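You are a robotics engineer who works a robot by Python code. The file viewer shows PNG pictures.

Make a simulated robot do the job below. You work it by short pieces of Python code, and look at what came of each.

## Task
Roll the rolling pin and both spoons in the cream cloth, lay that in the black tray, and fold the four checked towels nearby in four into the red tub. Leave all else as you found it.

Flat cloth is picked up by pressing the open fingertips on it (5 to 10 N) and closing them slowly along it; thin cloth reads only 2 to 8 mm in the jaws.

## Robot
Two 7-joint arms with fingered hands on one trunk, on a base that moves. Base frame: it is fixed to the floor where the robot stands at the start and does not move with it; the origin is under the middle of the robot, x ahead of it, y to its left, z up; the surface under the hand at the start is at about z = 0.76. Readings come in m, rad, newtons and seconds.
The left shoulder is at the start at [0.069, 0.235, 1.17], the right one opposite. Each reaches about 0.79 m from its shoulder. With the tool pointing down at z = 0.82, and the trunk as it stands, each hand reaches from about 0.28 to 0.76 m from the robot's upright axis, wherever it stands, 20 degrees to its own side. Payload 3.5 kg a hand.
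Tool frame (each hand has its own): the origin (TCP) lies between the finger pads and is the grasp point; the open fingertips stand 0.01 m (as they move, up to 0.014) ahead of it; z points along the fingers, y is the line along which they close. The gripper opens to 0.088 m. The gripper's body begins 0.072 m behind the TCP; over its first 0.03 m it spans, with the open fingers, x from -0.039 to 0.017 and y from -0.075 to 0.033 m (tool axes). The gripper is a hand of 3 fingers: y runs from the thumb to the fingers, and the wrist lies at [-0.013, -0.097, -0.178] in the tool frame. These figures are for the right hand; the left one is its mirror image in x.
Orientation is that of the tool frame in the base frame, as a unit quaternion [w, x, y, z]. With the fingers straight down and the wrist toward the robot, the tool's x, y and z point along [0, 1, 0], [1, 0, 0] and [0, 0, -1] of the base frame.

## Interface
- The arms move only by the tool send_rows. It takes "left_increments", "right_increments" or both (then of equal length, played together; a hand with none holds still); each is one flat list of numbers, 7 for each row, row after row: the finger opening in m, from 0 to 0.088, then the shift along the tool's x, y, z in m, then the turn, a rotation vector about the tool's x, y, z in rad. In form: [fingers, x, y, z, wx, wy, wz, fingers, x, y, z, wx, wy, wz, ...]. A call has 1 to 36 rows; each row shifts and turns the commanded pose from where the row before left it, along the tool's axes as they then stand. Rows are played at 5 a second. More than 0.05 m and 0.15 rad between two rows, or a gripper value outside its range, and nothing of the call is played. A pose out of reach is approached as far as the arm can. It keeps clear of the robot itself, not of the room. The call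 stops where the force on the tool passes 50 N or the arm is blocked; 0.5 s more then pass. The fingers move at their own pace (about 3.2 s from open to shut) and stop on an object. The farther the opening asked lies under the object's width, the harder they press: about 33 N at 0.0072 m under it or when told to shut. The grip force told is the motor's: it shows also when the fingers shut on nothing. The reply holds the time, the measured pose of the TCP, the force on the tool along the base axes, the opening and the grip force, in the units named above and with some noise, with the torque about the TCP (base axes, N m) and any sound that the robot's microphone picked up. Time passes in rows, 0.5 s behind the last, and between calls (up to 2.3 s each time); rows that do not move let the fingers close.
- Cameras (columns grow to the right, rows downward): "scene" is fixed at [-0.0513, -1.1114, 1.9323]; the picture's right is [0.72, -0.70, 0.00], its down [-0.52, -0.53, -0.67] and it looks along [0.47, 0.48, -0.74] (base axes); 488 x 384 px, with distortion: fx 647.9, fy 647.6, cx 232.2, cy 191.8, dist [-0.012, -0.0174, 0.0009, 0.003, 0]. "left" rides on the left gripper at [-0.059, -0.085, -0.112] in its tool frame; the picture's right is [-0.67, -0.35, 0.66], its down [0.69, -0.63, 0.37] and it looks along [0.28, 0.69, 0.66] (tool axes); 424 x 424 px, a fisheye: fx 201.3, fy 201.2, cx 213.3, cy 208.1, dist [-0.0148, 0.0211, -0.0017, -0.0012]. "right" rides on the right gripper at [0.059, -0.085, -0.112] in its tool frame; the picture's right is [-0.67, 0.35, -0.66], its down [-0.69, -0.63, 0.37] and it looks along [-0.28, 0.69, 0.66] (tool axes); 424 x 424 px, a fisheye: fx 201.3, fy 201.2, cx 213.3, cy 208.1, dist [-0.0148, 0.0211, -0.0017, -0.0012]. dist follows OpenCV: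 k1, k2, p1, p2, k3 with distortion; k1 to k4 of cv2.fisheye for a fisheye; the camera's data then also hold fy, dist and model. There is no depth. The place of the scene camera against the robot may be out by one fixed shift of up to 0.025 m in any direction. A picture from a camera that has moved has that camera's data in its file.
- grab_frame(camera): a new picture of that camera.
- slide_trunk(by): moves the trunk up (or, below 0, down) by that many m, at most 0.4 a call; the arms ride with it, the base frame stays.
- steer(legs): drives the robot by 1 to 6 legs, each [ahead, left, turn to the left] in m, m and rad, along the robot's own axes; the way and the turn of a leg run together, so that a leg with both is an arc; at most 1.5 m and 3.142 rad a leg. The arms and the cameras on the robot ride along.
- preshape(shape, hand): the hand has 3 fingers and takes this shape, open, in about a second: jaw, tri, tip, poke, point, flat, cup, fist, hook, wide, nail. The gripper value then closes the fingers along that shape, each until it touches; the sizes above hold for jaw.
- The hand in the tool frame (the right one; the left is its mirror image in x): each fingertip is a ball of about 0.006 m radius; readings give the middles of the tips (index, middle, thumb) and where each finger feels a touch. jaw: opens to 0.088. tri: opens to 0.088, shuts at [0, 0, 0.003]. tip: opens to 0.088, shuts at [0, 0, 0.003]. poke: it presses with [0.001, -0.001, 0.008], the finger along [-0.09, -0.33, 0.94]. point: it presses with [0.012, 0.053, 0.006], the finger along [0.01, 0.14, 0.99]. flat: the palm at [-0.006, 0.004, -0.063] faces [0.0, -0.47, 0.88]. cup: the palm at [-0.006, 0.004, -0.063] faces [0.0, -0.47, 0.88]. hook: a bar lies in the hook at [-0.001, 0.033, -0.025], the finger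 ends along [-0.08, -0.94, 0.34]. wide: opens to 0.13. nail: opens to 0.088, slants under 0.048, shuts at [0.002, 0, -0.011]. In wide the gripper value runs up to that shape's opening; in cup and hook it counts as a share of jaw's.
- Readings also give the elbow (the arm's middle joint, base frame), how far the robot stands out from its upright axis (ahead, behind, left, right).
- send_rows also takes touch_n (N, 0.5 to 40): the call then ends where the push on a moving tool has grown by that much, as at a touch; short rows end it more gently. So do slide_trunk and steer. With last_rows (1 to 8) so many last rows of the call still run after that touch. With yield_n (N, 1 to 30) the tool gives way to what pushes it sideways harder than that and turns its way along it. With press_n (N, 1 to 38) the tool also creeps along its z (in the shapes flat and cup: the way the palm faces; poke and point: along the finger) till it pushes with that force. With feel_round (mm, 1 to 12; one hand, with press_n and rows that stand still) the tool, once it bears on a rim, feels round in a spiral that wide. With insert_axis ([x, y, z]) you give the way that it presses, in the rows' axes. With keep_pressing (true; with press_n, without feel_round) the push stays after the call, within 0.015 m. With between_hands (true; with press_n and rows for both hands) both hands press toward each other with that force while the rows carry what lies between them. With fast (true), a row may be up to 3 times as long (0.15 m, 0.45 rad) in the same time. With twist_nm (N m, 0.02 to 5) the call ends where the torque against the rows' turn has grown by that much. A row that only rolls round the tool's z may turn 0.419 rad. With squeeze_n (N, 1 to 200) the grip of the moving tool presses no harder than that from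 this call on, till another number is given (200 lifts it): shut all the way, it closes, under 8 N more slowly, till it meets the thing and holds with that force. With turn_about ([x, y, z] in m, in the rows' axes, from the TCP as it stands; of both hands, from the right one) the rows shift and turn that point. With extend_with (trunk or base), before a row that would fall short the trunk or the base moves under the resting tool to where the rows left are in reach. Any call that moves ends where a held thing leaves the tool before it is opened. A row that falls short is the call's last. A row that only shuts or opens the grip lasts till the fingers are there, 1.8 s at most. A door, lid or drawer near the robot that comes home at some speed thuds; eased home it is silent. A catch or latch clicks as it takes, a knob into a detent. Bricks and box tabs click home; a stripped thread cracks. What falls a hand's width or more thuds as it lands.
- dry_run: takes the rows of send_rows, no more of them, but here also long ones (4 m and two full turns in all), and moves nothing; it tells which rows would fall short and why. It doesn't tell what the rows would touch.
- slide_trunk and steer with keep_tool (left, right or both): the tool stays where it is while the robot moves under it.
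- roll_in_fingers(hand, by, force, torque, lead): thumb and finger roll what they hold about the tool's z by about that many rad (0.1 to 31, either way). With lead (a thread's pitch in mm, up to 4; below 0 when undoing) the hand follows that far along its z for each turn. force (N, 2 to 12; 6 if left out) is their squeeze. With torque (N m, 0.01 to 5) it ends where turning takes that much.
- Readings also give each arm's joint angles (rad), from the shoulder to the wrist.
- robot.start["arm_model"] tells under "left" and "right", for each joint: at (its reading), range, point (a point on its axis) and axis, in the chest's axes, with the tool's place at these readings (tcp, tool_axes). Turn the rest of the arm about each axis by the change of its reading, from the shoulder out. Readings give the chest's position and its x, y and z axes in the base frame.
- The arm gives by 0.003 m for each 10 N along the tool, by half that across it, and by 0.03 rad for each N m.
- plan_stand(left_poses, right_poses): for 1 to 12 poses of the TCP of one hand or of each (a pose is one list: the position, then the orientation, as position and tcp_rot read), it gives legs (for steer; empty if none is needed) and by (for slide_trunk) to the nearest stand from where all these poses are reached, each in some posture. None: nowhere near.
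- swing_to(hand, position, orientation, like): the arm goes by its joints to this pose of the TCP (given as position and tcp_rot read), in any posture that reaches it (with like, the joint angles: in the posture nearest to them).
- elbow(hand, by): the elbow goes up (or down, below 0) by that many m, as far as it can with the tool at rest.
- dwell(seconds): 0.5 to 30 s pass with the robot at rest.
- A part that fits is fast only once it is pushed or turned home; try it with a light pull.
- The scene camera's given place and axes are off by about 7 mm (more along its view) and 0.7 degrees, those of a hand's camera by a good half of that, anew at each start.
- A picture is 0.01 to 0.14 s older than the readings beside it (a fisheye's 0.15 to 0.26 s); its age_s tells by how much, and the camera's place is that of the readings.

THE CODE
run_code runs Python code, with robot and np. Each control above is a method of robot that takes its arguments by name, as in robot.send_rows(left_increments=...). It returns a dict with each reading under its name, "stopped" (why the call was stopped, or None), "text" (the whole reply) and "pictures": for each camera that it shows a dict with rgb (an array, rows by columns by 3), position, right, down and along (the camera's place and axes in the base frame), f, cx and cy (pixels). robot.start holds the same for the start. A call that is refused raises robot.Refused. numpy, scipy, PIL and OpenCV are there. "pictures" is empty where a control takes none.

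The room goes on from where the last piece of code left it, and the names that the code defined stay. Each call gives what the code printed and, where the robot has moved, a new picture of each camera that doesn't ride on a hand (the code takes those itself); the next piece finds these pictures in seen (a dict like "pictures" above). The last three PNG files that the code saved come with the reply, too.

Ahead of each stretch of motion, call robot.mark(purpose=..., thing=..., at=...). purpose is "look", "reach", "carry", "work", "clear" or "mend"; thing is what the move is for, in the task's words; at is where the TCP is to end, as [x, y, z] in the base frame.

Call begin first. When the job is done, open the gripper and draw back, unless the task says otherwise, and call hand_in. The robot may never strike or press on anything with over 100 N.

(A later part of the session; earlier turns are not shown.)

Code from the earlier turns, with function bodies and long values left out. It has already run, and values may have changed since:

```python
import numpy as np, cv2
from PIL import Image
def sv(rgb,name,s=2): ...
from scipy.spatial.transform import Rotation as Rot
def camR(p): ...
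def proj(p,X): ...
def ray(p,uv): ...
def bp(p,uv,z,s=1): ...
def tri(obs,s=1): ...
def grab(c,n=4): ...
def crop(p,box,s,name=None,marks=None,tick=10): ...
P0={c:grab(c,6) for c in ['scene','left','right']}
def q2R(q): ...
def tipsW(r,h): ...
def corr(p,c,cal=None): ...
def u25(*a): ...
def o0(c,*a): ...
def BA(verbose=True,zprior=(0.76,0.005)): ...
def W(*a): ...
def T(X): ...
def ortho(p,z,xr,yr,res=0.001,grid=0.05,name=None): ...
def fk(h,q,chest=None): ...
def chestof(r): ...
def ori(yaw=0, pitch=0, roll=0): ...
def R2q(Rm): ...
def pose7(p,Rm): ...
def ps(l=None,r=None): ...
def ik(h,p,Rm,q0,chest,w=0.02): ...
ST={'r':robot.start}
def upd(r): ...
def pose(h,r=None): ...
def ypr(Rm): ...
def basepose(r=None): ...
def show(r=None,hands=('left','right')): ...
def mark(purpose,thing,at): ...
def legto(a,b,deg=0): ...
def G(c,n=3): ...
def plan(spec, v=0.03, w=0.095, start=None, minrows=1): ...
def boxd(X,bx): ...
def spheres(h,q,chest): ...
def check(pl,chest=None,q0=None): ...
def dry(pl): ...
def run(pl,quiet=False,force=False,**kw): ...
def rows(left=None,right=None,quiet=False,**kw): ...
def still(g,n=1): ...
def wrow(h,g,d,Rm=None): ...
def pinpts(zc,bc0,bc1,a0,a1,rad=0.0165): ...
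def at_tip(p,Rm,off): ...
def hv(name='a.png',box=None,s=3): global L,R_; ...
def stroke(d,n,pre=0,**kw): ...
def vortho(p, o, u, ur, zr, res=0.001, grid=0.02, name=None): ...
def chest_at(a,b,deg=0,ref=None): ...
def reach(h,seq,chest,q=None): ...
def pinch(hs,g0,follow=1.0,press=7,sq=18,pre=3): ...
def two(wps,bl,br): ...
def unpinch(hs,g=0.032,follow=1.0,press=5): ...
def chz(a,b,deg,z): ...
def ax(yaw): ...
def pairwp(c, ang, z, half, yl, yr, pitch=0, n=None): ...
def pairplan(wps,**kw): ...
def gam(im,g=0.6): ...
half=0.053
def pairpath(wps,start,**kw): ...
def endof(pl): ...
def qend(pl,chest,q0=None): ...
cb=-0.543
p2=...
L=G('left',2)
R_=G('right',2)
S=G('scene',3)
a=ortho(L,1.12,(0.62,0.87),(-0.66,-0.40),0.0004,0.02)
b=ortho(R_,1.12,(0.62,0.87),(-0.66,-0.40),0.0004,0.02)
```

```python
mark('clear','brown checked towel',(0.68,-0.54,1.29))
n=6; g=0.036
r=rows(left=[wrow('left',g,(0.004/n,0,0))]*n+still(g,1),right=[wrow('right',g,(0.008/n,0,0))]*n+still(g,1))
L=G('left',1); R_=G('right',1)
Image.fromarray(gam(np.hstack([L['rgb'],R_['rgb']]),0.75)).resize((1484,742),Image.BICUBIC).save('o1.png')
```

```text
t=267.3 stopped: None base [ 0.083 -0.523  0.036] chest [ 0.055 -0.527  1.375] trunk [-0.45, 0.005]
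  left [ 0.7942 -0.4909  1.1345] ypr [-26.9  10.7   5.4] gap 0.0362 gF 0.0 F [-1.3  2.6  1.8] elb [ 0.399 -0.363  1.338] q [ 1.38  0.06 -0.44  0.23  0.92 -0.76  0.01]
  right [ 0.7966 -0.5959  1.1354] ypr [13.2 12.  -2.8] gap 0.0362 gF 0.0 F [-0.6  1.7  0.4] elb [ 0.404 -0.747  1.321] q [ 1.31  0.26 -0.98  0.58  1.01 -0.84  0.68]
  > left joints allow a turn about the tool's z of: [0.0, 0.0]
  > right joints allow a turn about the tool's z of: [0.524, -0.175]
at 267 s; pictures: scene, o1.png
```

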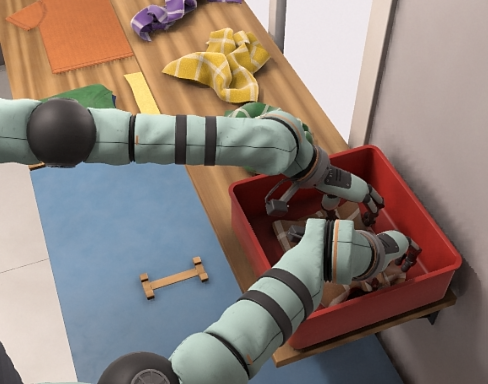

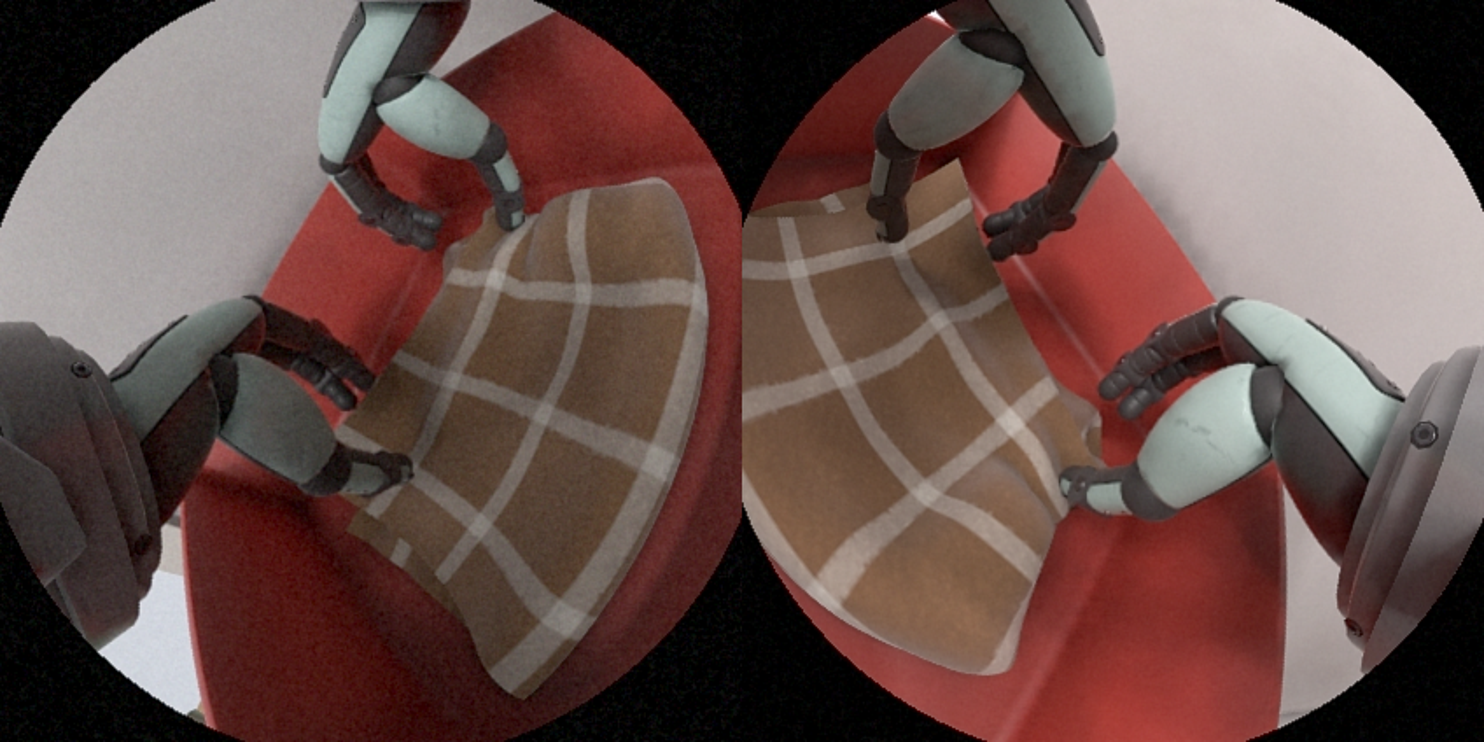

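```python
pl=plan({'left':[((0.785,-0.49,1.19),ori(-26,13,4),0.036,3),((0.73,-0.46,1.27),ori(-22,20,0),0.04),((0.66,-0.30,1.29),ori(-10,25,0),0.04)],
         'right':[((0.79,-0.595,1.19),ori(13,13,-2),0.036,3),((0.73,-0.59,1.27),ori(18,20,0),0.04),((0.66,-0.50,1.29),ori(25,25,0),0.04)]},v=0.035)
check(pl); r=run(pl)
L=G('left',3); R_=G('right',3); S=G('scene',4)
Image.fromarray(gam(np.hstack([L['rgb'],R_['rgb']]),0.75)).resize((1484,742),Image.BICUBIC).save('o1.png')
Image.fromarray(gam(crop(S,(200,80,488,384),3.4),0.75)).save('o2.png')
```

```text
left rows 11 ikerr 0.0020 q [ 0.73  0.58 -0.11  1.86  0.99 -1.64  0.81] {'tubN': (0.028, 'cam', 0), 'tubF': (0.022, 'finger', 0), 'tubL': (0.016, 'wrist', 0)}
right rows 11 ikerr 0.0000 q [ 1.24  0.53 -0.88  1.63  0.93 -1.31  1.23] {'wall': (0.044, 'finger', 0), 'tubN': (0.037, 'cam', 0), 'tubF': (0.014, 'finger', 0), 'tubR': (0.009, 'wrist', 0)}
t=270.7 stopped: None base [ 0.083 -0.523  0.15 ] chest [ 0.054 -0.526  1.375] trunk [-0.45, 0.005]
  left [ 0.6569 -0.299   1.2901] ypr [-9.7 25.1 -0.3] gap 0.0397 gF 0.1 F [-1.   2.  -1.6] elb [ 0.314 -0.133  1.228] q [ 0.73  0.66 -0.17  1.88  1.02 -1.59  0.88]
  right [ 0.6597 -0.4989  1.29  ] ypr [25.  24.8  0.2] gap 0.0392 gF 0.1 F [-0.1  0.5 -0.1] elb [ 0.4   -0.832  1.336] q [ 1.27  0.54 -0.91  1.63  0.95 -1.3   1.25]
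  > left joints allow a turn about the tool's z of: [4.712, -2.443]
  > right joints allow a turn about the tool's z of: [1.745, -1.92]
at 271 s; pictures: scene, o1.png, o2.png
```

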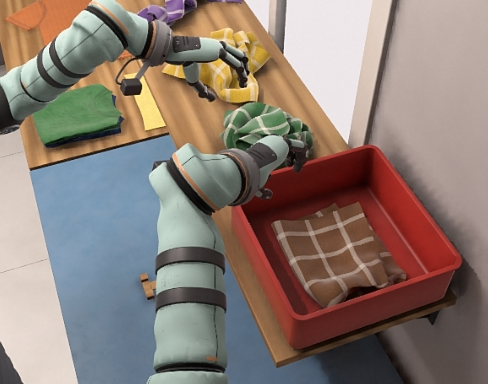

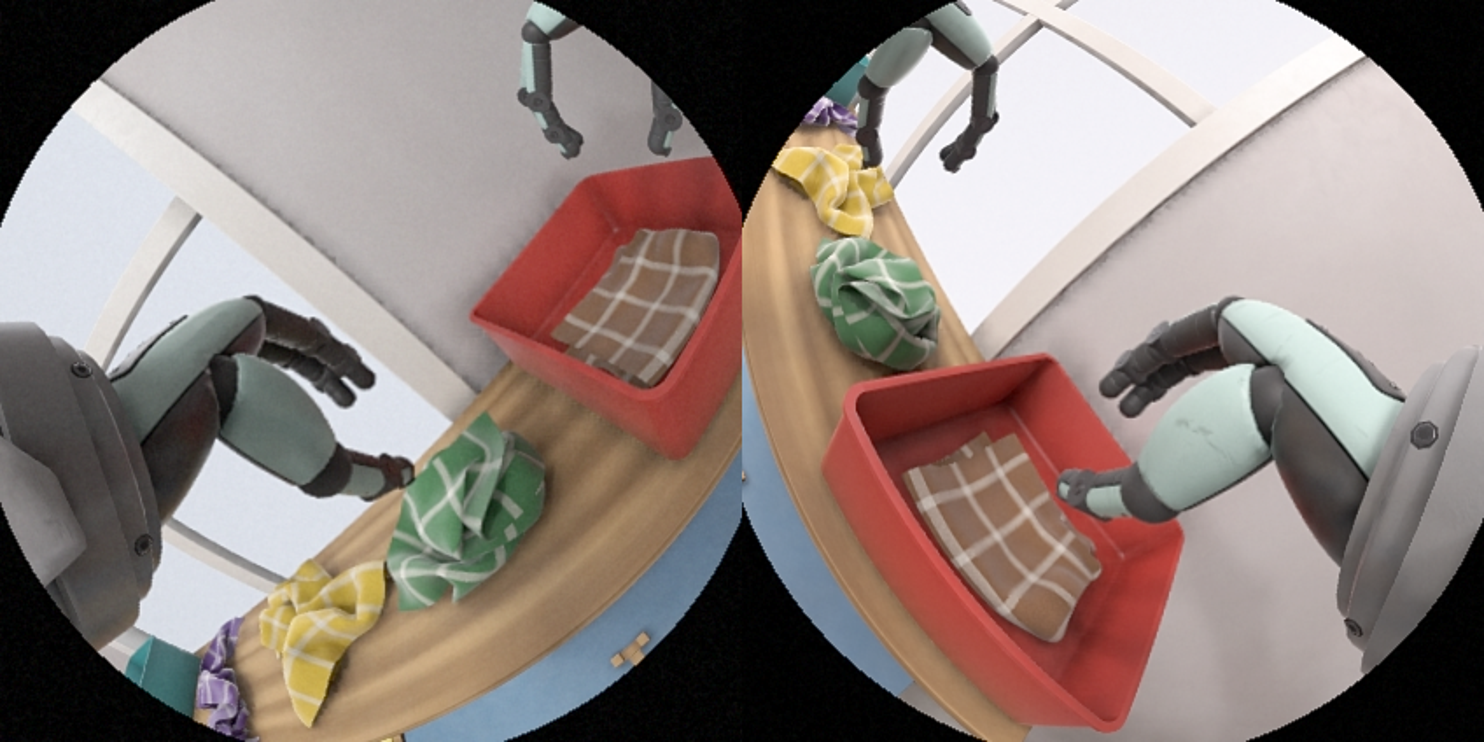

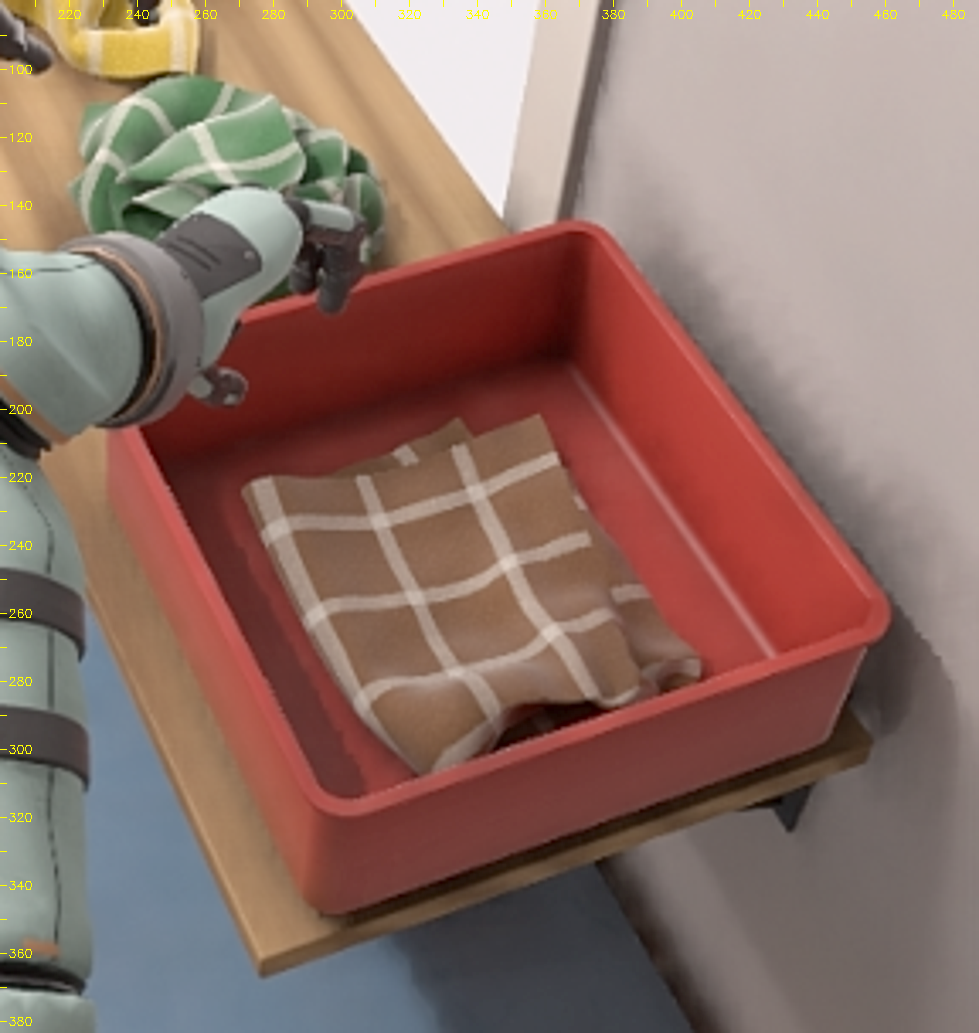

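```python
L=G('left',6); R_=G('right',6)
S0=corr(P0['scene'],'scene')
a=crop(L,(205,220,330,360),6); b=crop(R_,(20,115,130,225),7.636)
Image.fromarray(gam(np.hstack([a[:839],b[:839]]),0.8)).save('o1.png')
Image.fromarray(gam(crop(S0,(210,90,325,185),9),0.8)).save('o2.png')
```

```text
at 271 s; pictures: o1.png, o2.png
```

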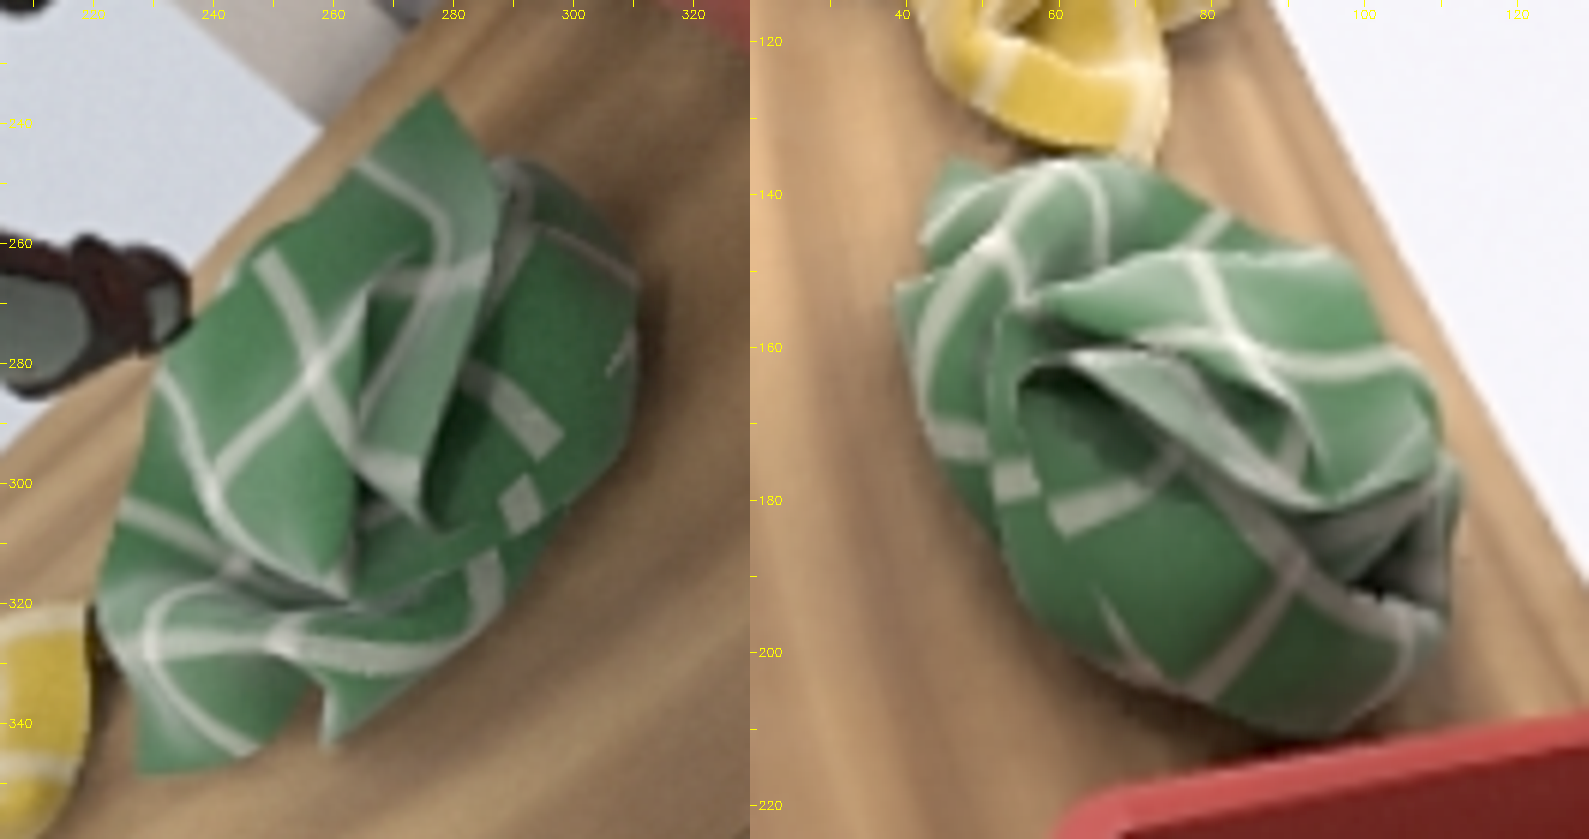

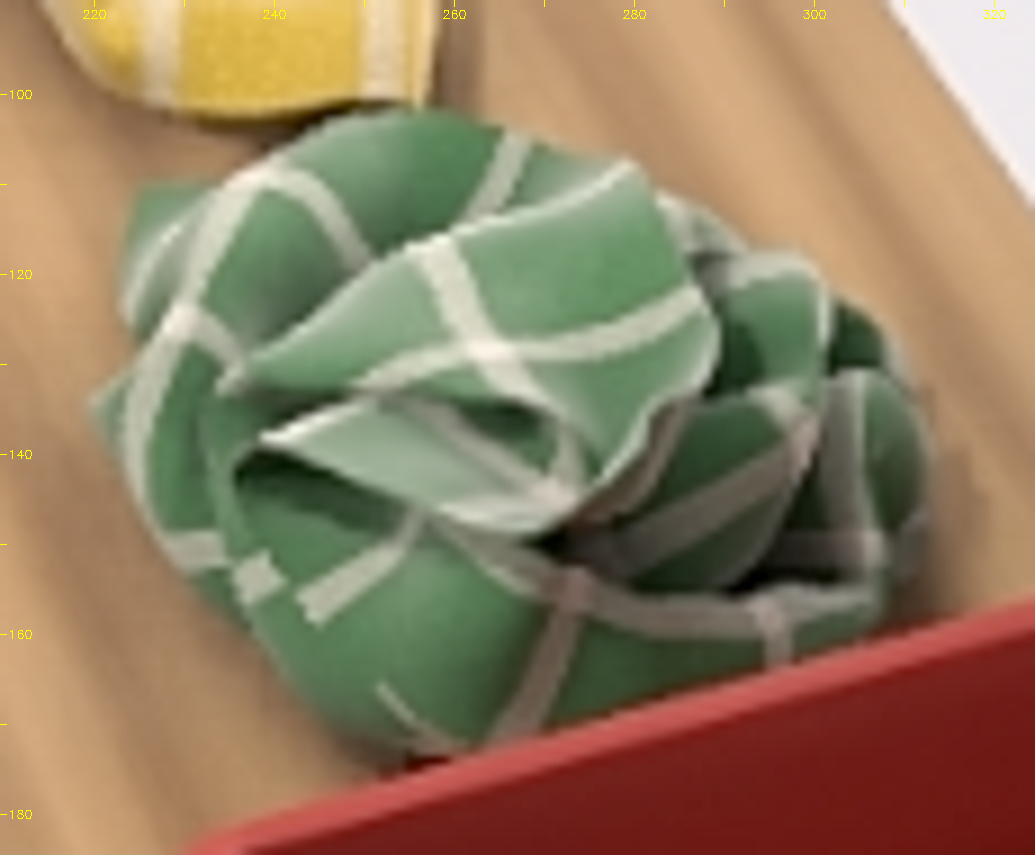

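```python
def tr(*obs):
    o=tri(list(obs)); X=o[0] if isinstance(o,tuple) else o
    print(np.round(T(X),4),[np.round(proj(p,X)-np.array(uv),1) for p,uv in obs]); return T(X)
C2=tr((L,(227,348.5)),(R_,(46,135.5)),(S0,(225,110)))
C3=tr((L,(259,344)),(R_,(39,152)),(S0,(219.5,134.5)))
X1=tr((L,(257,281)),(R_,(85,162)),(S0,(264,128.5)))   # stripe crossing on the top flap
E1=tr((L,(248,261.5)),(R_,(105,160.5)),(S0,(287,122)))  # stripe end on the edge
E0=tr((L,(231,282)),(R_,(95,147)),(S0,(279,107.5)))
# epipolar line of the tip in the other pictures
o,d=ray(L,(277,234.2))
for s in np.arange(0.2,0.34,0.02):
    X=o+d*s; print(np.round(T(X),3),np.round(proj(R_,X),1),np.round(proj(S0,X),1))
```

```text
[ 0.7087 -0.1424  1.1038] [array([0.9, 0.5]), array([ 0.4, -0.3]), array([ 0.2, -0.3])]
[ 0.6757 -0.2067  1.1098] [array([ 1., -0.]), array([-0.7,  0.6]), array([ 0.6, -1.5])]
[ 0.7381 -0.2673  1.1532] [array([1.6, 0.3]), array([-0.3, -1.3]), array([ 1. , -0.1])]
[ 0.7768 -0.2731  1.1634] [array([1.1, 0.2]), array([0. , 0.1]), array([ 0.2, -1.1])]
[ 0.7825 -0.2237  1.1533] [array([0.6, 0.5]), array([0.6, 0.1]), array([-0.2, -0.3])]
Traceback (most recent call last):
  File "code117", line 11, in <module>
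    o,d=ray(L,(277,234.2))
    ^^^
ValueError: too many values to unpack (expected 2)
at 271 s; pictures: none, as the robot has not moved
```

```python
d=np.array(ray(L,(277,234.2))).ravel(); o=np.array(L['position'])
for s in np.arange(0.2,0.34,0.015):
    X=o+d*s; print(np.round(T(X),3),np.round(proj(R_,X),1),np.round(proj(S0,X),1))
d=np.array(ray(L,(264.5,246.5))).ravel()
print()
for s in np.arange(0.24,0.34,0.015):
    X=o+d*s; print(np.round(T(X),3),np.round(proj(R_,X),1),np.round(proj(S0,X),1))
```

```text
[ 0.679 -0.337  1.234] [ 94.9 149.1] [248.8 127.1]
[ 0.691 -0.336  1.225] [ 98.7 155.5] [255.8 129.4]
[ 0.703 -0.336  1.216] [102.2 161.3] [262.7 131.8]
[ 0.715 -0.336  1.207] [105.4 166.6] [269.4 134. ]
[ 0.728 -0.336  1.198] [108.3 171.4] [276.  136.3]
[ 0.74  -0.336  1.189] [111.1 175.8] [282.5 138.5]
[ 0.752 -0.336  1.18 ] [113.7 179.8] [288.9 140.6]
[ 0.764 -0.336  1.171] [116.1 183.6] [295.2 142.7]
[ 0.776 -0.335  1.162] [118.3 187. ] [301.3 144.8]
[ 0.788 -0.335  1.153] [120.3 190.2] [307.4 146.9]

[ 0.711 -0.316  1.211] [ 99.3 153.7] [262.1 124.6]
[ 0.723 -0.314  1.203] [102.  158.3] [268.5 126.4]
[ 0.735 -0.313  1.194] [104.6 162.5] [274.7 128.1]
[ 0.747 -0.311  1.185] [107.  166.4] [280.7 129.8]
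[ 0.759 -0.31   1.176] [109.2 170. ] [286.7 131.5]
[ 0.771 -0.309  1.167] [111.3 173.3] [292.5 133.2]
[ 0.783 -0.307  1.158] [113.2 176.4] [298.3 134.8]
at 271 s; pictures: none, as the robot has not moved
```

```python
N1=tr((L,(275,305)),(R_,(58,162)),(S0,(238.5,138)))
N2=tr((L,(285.5,266)),(R_,(91,181)),(S0,(267,148.5)))
X2=tr((L,(278,266)),(R_,(91,177)),(S0,(271,144.5)))
for uv in [(287,252),(285.5,266),(280,283)]:
    d=np.array(ray(L,uv)).ravel(); print(uv)
    for s in np.arange(0.25,0.33,0.012):
        X=o+d*s; print('  ',np.round(T(X),3),np.round(proj(R_,X),1),np.round(proj(S0,X),1))
```

```text
[ 0.6875 -0.2682  1.1466] [array([-0.3,  0.2]), array([0.7, 0. ]), array([-0.5,  0.5])]
[ 0.7253 -0.314   1.1526] [array([-0.3, -2.1]), array([-3.2,  0.1]), array([ 1.5, -0.6])]
[ 0.7349 -0.3047  1.1511] [array([ 0.3, -0.5]), array([-1. ,  0.5]), array([ 0.6, -0.9])]
(287, 252)
   [ 0.704 -0.329  1.186] [ 89.9 173.2] [260.7 142.6]
   [ 0.713 -0.329  1.178] [ 92.  177.1] [265.4 144.7]
   [ 0.722 -0.328  1.169] [ 94.  180.6] [270.1 146.7]
   [ 0.731 -0.328  1.161] [ 95.9 183.9] [274.7 148.7]
   [ 0.739 -0.327  1.153] [ 97.7 187. ] [279.3 150.7]
   [ 0.748 -0.327  1.145] [ 99.5 189.9] [283.7 152.6]
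   [ 0.757 -0.326  1.137] [101.1 192.6] [288.1 154.5]
(285.5, 266)
   [ 0.696 -0.316  1.178] [ 80.1 169.8] [253.  141.8]
   [ 0.704 -0.315  1.17 ] [ 82.1 173.5] [257.4 143.8]
   [ 0.713 -0.314  1.162] [ 83.9 176.9] [261.7 145.8]
   [ 0.721 -0.312  1.153] [ 85.7 180.2] [266.  147.7]
   [ 0.73  -0.311  1.145] [ 87.3 183.2] [270.2 149.6]
   [ 0.738 -0.31   1.136] [ 88.9 186. ] [274.3 151.5]
   [ 0.747 -0.309  1.128] [ 90.4 188.7] [278.4 153.4]
(280, 283)
   [ 0.687 -0.297  1.173] [ 69.7 162.8] [243.7 138.2]
   [ 0.695 -0.295  1.164] [ 71.4 166.3] [247.7 140. ]
   [ 0.703 -0.293  1.156] [ 73.  169.6] [251.6 141.8]
   [ 0.711 -0.291  1.147] [ 74.6 172.7] [255.5 143.6]
   [ 0.719 -0.289  1.138] [ 76.  175.6] [259.3 145.3]
   [ 0.727 -0.287  1.13 ] [ 77.4 178.3] [263.  147.1]
   [ 0.735 -0.285  1.121] [ 78.8 180.9] [266.6 148.8]
at 271 s; pictures: none, as the robot has not moved
```

```python
def ori2(yaw,fwd=0,ang=0): return Rot.from_euler('z',ang,degrees=True).as_matrix()@Rot.from_euler('y',-fwd,degrees=True).as_matrix()@ori(yaw)
Rg=ori2(-58,16); Pg=np.array([0.736,-0.321,1.174])
mark('reach','green checked towel',Pg)
pl=plan({'left':[(Pg-0.075*Rg[:,2],ori2(-50,18),0.055),(Pg-0.036*Rg[:,2],Rg,0.055,3)],
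         'right':[((0.62,-0.51,1.30),ori(28,25),0.04),((0.60,-0.51,1.30),ori(30,25),0.04)]},v=0.025)
check(pl)
pl2=plan({'left':[(Pg,Rg,0.055)]},start=endof(pl)); check(pl2)
r=run(pl)
L=G('left',3); R_=G('right',3); S=G('scene',3)
tp=tipsW(ST['r'],'left')
a=crop(L,(170,170,330,330),4.5,marks=proj(L,W(np.array([[0.735,-0.336,1.192],Pg])))); b=crop(R_,(20,90,180,250),4.5,marks=proj(R_,W(np.array([[0.735,-0.336,1.192],Pg]))))
Image.fromarray(gam(np.hstack([a,b]),0.8)).save('o1.png')
```

```text
left rows 11 ikerr 0.0000 q [ 1.    0.53 -0.22  1.08  1.51 -1.51 -0.39] {}
right rows 11 ikerr 0.0000 q [ 1.22  0.66 -0.89  1.9   1.02 -1.38  1.3 ] {}
left rows 2 ikerr 0.0001 q [ 0.98  0.43 -0.11  0.98  1.4  -1.49 -0.52] {'tubL': (0.03, 'finger', 2)}
t=273.5 stopped: None base [ 0.083 -0.523  0.036] chest [ 0.054 -0.526  1.375] trunk [-0.45, 0.005]
  left [ 0.7263 -0.3211  1.2093] ypr [-59.2   8.3  13.8] gap 0.0543 gF 0.0 F [-1.7  0.9  0.9] elb [ 0.368 -0.178  1.278] q [ 1.    0.58 -0.29  1.1   1.56 -1.47 -0.38]
  right [ 0.5996 -0.5104  1.3004] ypr [30.2 25.  -0.4] gap 0.0392 gF 0.1 F [ 2.5  3.2 -0.8] elb [ 0.389 -0.869  1.339] q [ 1.23  0.66 -0.9   1.91  1.02 -1.39  1.32]
  > left joints allow a turn about the tool's z of: [0.524, -2.793]
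  > right joints allow a turn about the tool's z of: [1.222, -4.887]
at 273 s; pictures: scene, o1.png
```

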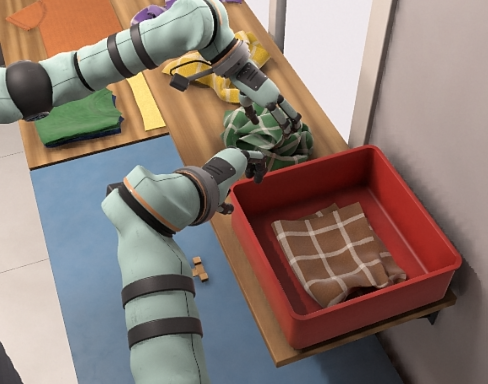

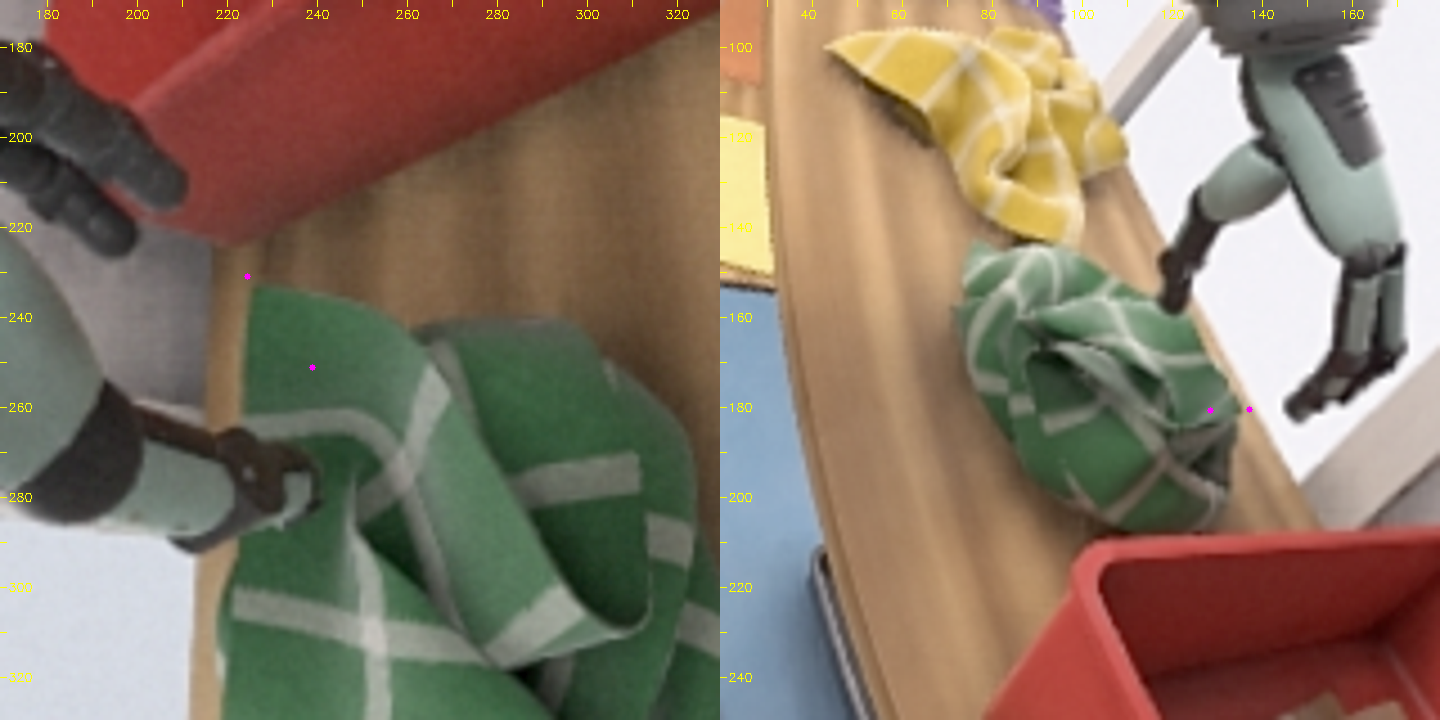

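```python
Pg=np.array([0.737,-0.320,1.171])
pl=plan({'left':[(Pg,Rg,0.055,3)]}); r=run(pl,quiet=True)
r=rows(left=still(0,3),squeeze_n=20,quiet=True)
if r['left_grip_force']<12: r=rows(left=still(0,2),quiet=True)
show(r,hands=['left'])
L=G('left',3); R_=G('right',3)
a=crop(L,(170,170,330,330),4.5); b=crop(R_,(60,120,180,240),6)
Image.fromarray(gam(np.hstack([a,b]),0.8)).save('o1.png')
```

```text
t=277.3 stopped: None base [ 0.083 -0.523  0.036] chest [ 0.055 -0.527  1.375] trunk [-0.45, 0.005]
  left [ 0.7369 -0.3198  1.1705] ypr [-59.    8.4  13.8] gap 0.0 gF 19.8 F [-1.5  1.5  0.9] elb [ 0.367 -0.189  1.268] q [ 0.98  0.53 -0.29  1.    1.52 -1.38 -0.51]
  > left_mean force: [-0.61, 1.99, 0.91]
  > right_mean force: [3.66, 1.96, -0.75]
  > left joints allow a turn about the tool's z of: [0.349, -2.618]
at 277 s; pictures: scene, o1.png
```

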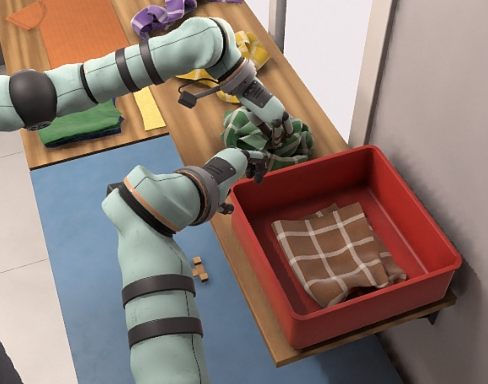

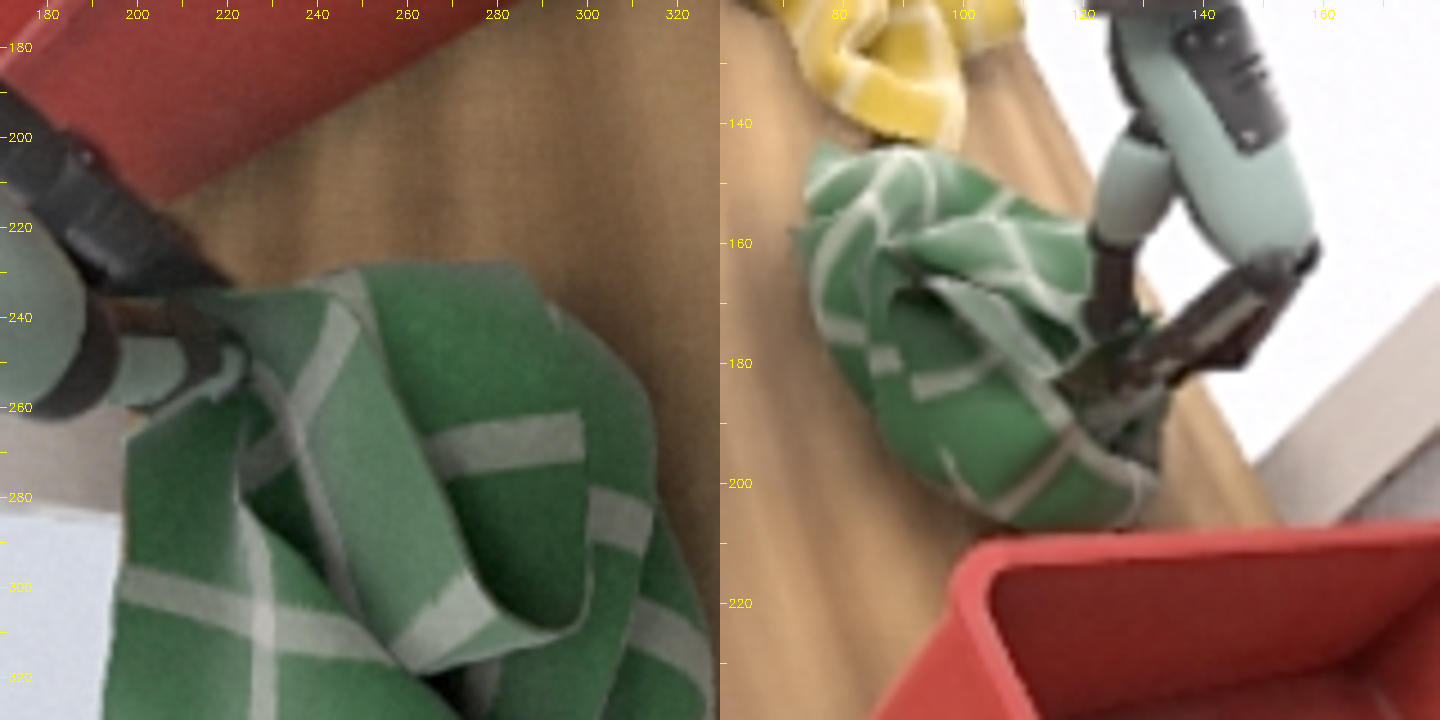

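```python
mark('carry','green checked towel',(0.45,-0.36,1.36))
pl=plan({'left':[((0.730,-0.315,1.215),ori2(-55,18),0,3),((0.70,-0.30,1.31),ori2(-45,26),0)]},v=0.025)
check(pl); r=run(pl)
L=G('left',1); R_=G('right',1)
Image.fromarray(gam(np.hstack([L['rgb'],R_['rgb']]),0.75)).resize((1484,742),Image.BICUBIC).save('o1.png')
```

```text
left rows 8 ikerr 0.0000 q [ 0.94  0.71 -0.22  1.5   1.43 -1.45  0.  ] {'tubL': (0.03, 'finger', 0)}
t=279.5 stopped: None base [ 0.083 -0.523  0.036] chest [ 0.054 -0.526  1.375] trunk [-0.45, 0.005]
  left [ 0.7    -0.3004  1.3104] ypr [-48.   18.   18.6] gap 0.0 gF 19.8 F [ 0.1  2.9 -2.8] elb [ 0.347 -0.136  1.283] q [ 0.94  0.72 -0.21  1.5   1.44 -1.46  0.01]
  > left joints allow a turn about the tool's z of: [1.396, -2.967]
at 280 s; pictures: scene, o1.png
```

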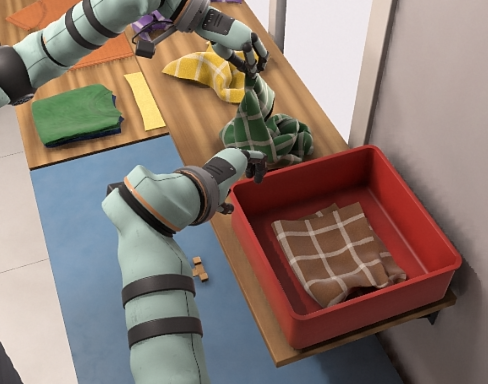

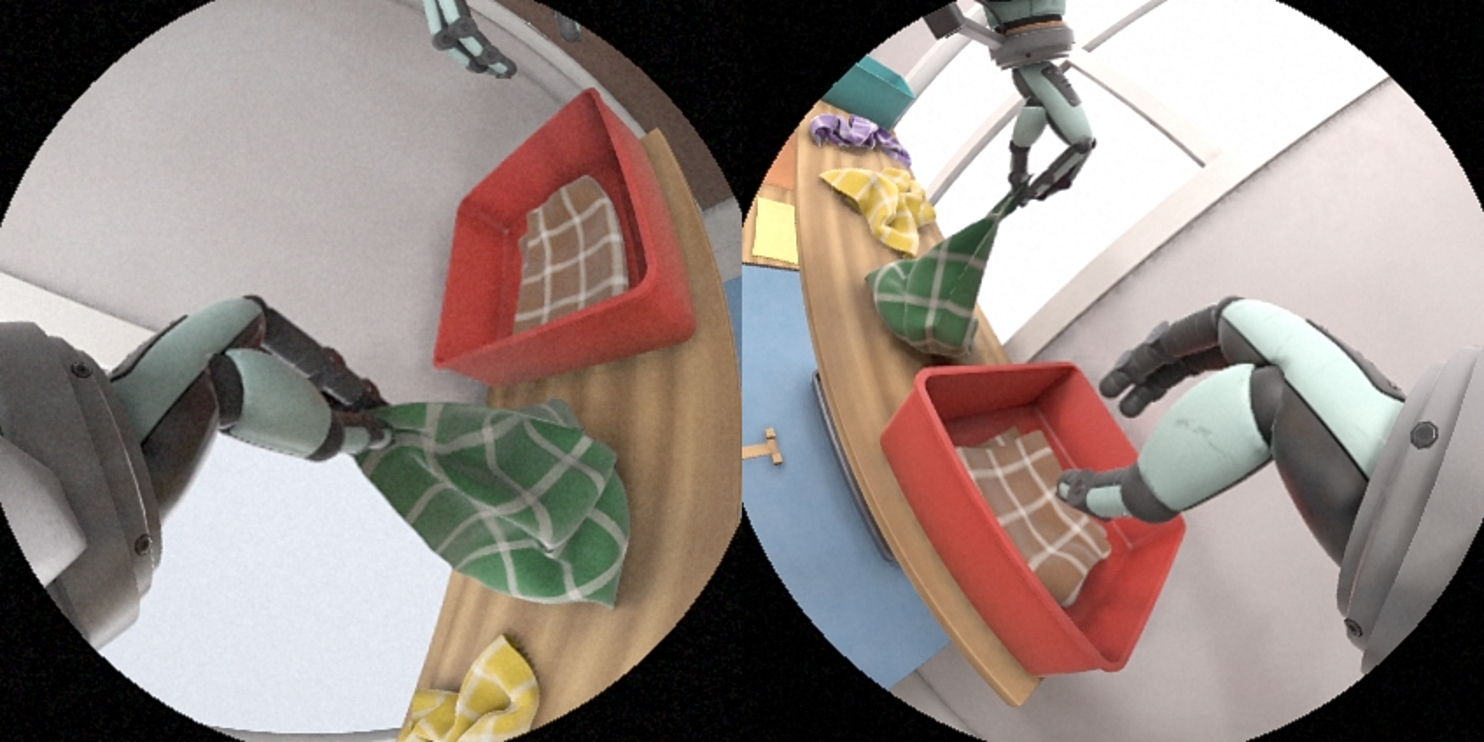

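```python
pl=plan({'left':[((0.66,-0.29,1.45),ori2(-35,42),0),((0.58,-0.31,1.53),ori2(-25,52),0),((0.48,-0.35,1.50),ori2(-20,50),0),((0.465,-0.37,1.42),ori2(-20,45),0,4)],
         'right':[((0.55,-0.53,1.28),ori(25,20,20),0.045),((0.50,-0.55,1.24),ori(15,12,42),0.05),((0.47,-0.56,1.19),ori(5,5,60),0.055),((0.46,-0.56,1.16),ori(0,0,70),0.06)]},v=0.03)
check(pl); r=run(pl)
r=upd(robot.dwell(seconds=1.0))
L=G('left',1); R_=G('right',1); S=G('scene',1)
Image.fromarray(gam(np.hstack([L['rgb'],R_['rgb']]),0.75)).resize((1484,742),Image.BICUBIC).save('o1.png')
Image.fromarray(gam(S['rgb'],0.8)).resize((1220,960),Image.BICUBIC).save('o2.png')
```

```text
left rows 17 ikerr 0.0299 q [ 1.01  0.42 -0.05  2.46  1.69 -2.81  1.55] {}
right rows 17 ikerr 0.0000 q [ 0.2   0.69 -0.58  2.2   0.86 -0.67  1.56] {}
NOT RUN: left hand would fall short: row 14, 15, 16, 17 (row 14: joint 4 at its end (1 is at the shoulder); short by 0.016 m and 0.017 rad; the last pose is in reach with the trunk moved by -0.05 m; with extend_with the robot looks for a place from which the rows are in reach)
Traceback (most recent call last):
  File "code123", line 4, in <module>
    check(pl); r=run(pl)
                 ~~~^^^^
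  File "code11", line 72, in run
    if 'every row is in reach' not in t: print('NOT RUN:',t); raise Exception('out of reach')
                                                              ^^^^^^^^^^^^^^^^^^^^^^^^^^^^^^^
Exception: out of reach
at 280 s; pictures: scene
```

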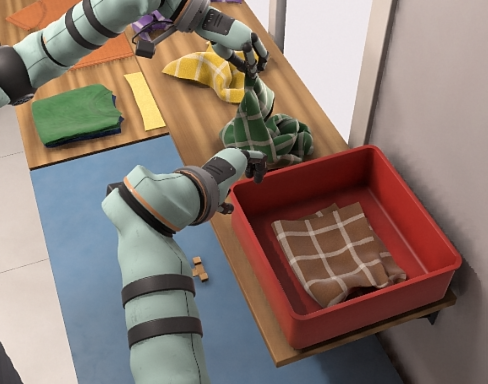

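```python
pl=plan({'left':[((0.66,-0.30,1.45),ori2(-35,40),0),((0.59,-0.35,1.52),ori2(-28,42),0),((0.50,-0.42,1.46),ori2(-22,30),0),((0.48,-0.44,1.36),ori2(-20,20),0,5)],
         'right':[((0.55,-0.55,1.28),ori(25,20,20),0.045),((0.50,-0.60,1.23),ori(15,12,42),0.05),((0.48,-0.62,1.17),ori(5,5,60),0.055),((0.47,-0.62,1.12),ori(0,0,70),0.06)]},v=0.03)
check(pl); r=run(pl)
r=upd(robot.dwell(seconds=1.0))
L=G('left',1); R_=G('right',1); S=G('scene',1)
Image.fromarray(gam(np.hstack([L['rgb'],R_['rgb']]),0.75)).resize((1484,742),Image.BICUBIC).save('o1.png')
Image.fromarray(gam(S['rgb'],0.8)).resize((1220,960),Image.BICUBIC).save('o2.png')
```

```text
left rows 19 ikerr 0.0000 q [ 1.32  0.89 -0.71  2.38  1.65 -2.15  1.87] {}
right rows 19 ikerr 0.0000 q [ 0.16  0.88 -0.61  2.08  1.15 -0.37  1.18] {}
t=284.9 stopped: None base [ 0.083 -0.523  0.036] chest [ 0.053 -0.528  1.376] trunk [-0.45, 0.005]
  left [ 0.4805 -0.4405  1.359 ] ypr [-21.2  18.8   7.4] gap 0.0 gF 20.0 F [-0.4  1.7 -0.3] elb [ 0.368 -0.134  1.382] q [ 1.28  0.87 -0.67  2.38  1.66 -2.21  1.87]
  right [ 0.4701 -0.6199  1.1208] ypr [-0.   0.  70.1] gap 0.0591 gF 0.1 F [-1.2  1.7  0.6] elb [ 0.162 -0.987  1.18 ] q [ 0.17  0.88 -0.61  2.08  1.11 -0.37  1.22]
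  > left joints allow a turn about the tool's z of: [2.269, -0.698]
  > right joints allow a turn about the tool's z of: [2.443, -0.175]
at 286 s; pictures: scene, o1.png, o2.png
```

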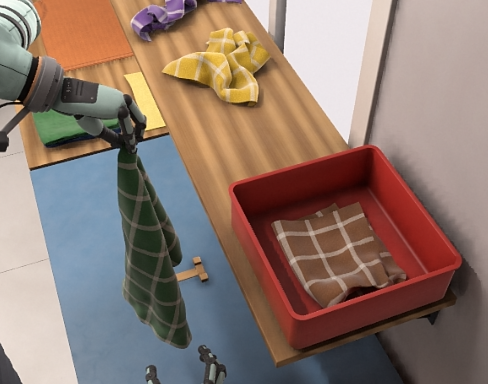

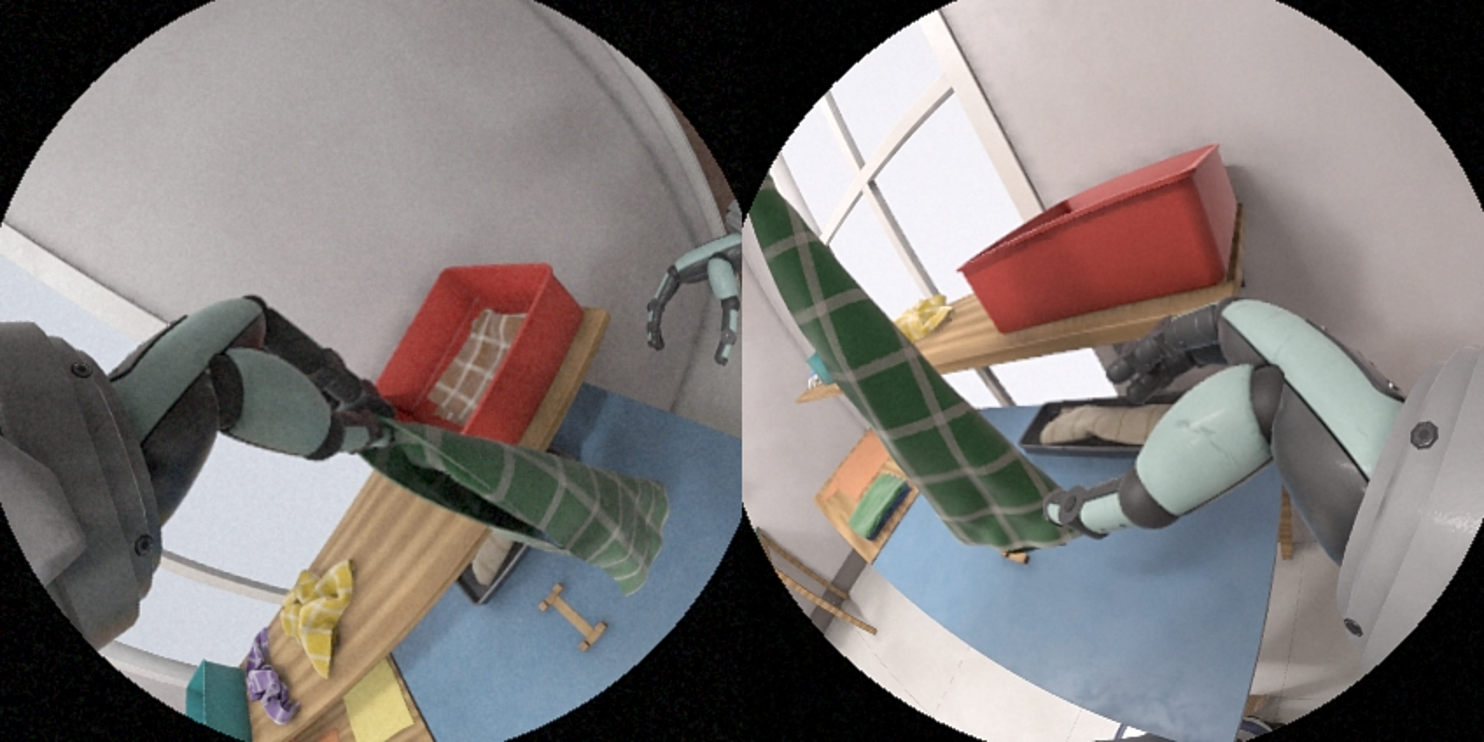

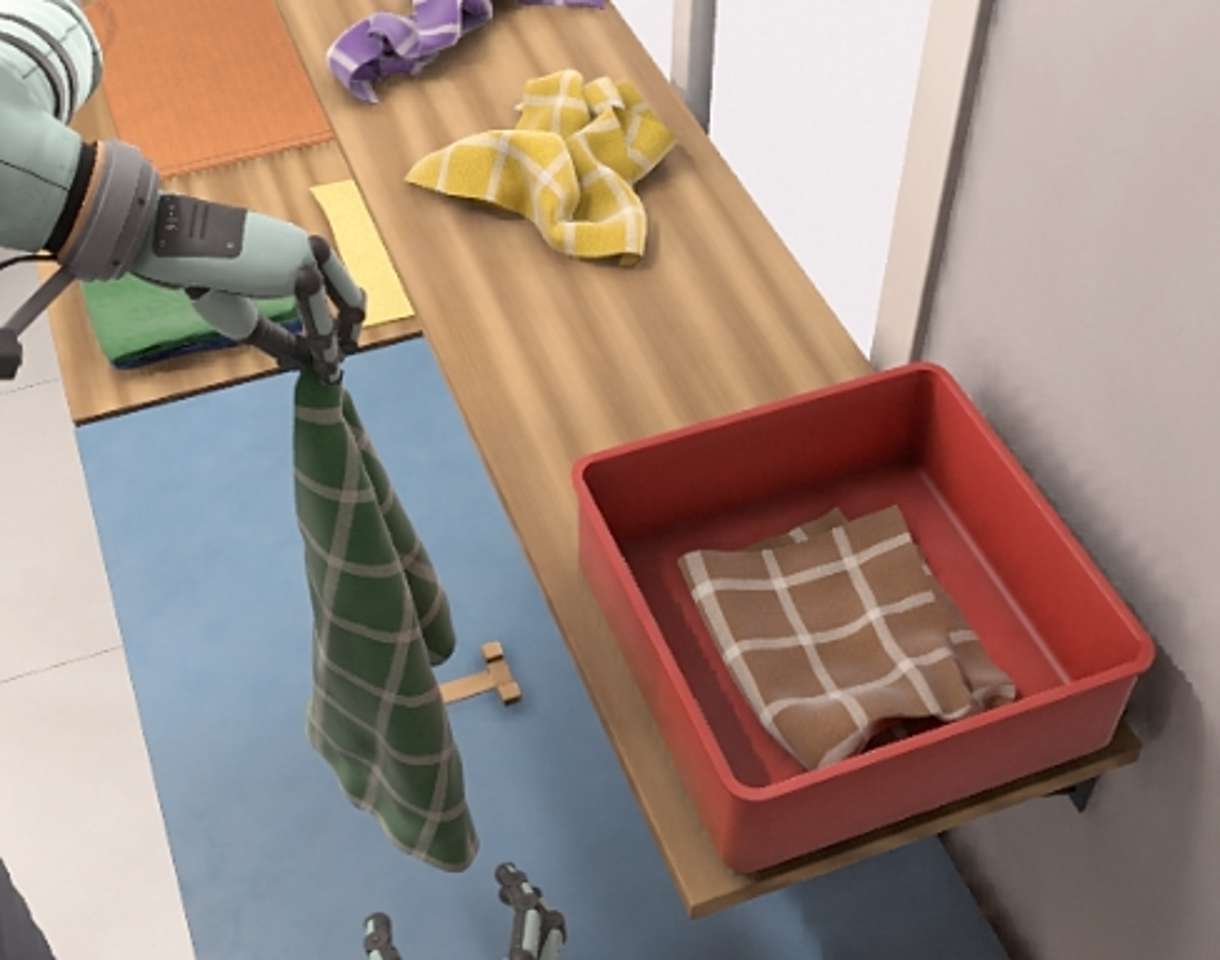

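```python
L=G('left',1); R_=G('right',1); S=G('scene',1)
L=G('left',4); R_=G('right',4); S=G('scene',4)
Image.fromarray(gam(crop(L,(195,220,395,360),7),0.55)).save('o1.png')
Image.fromarray(gam(np.hstack([crop(R_,(0,90,210,330),4),crop(S,(100,130,220,370),4)]),0.55)).save('o2.png')
```

```text
at 289 s; pictures: o1.png, o2.png
```

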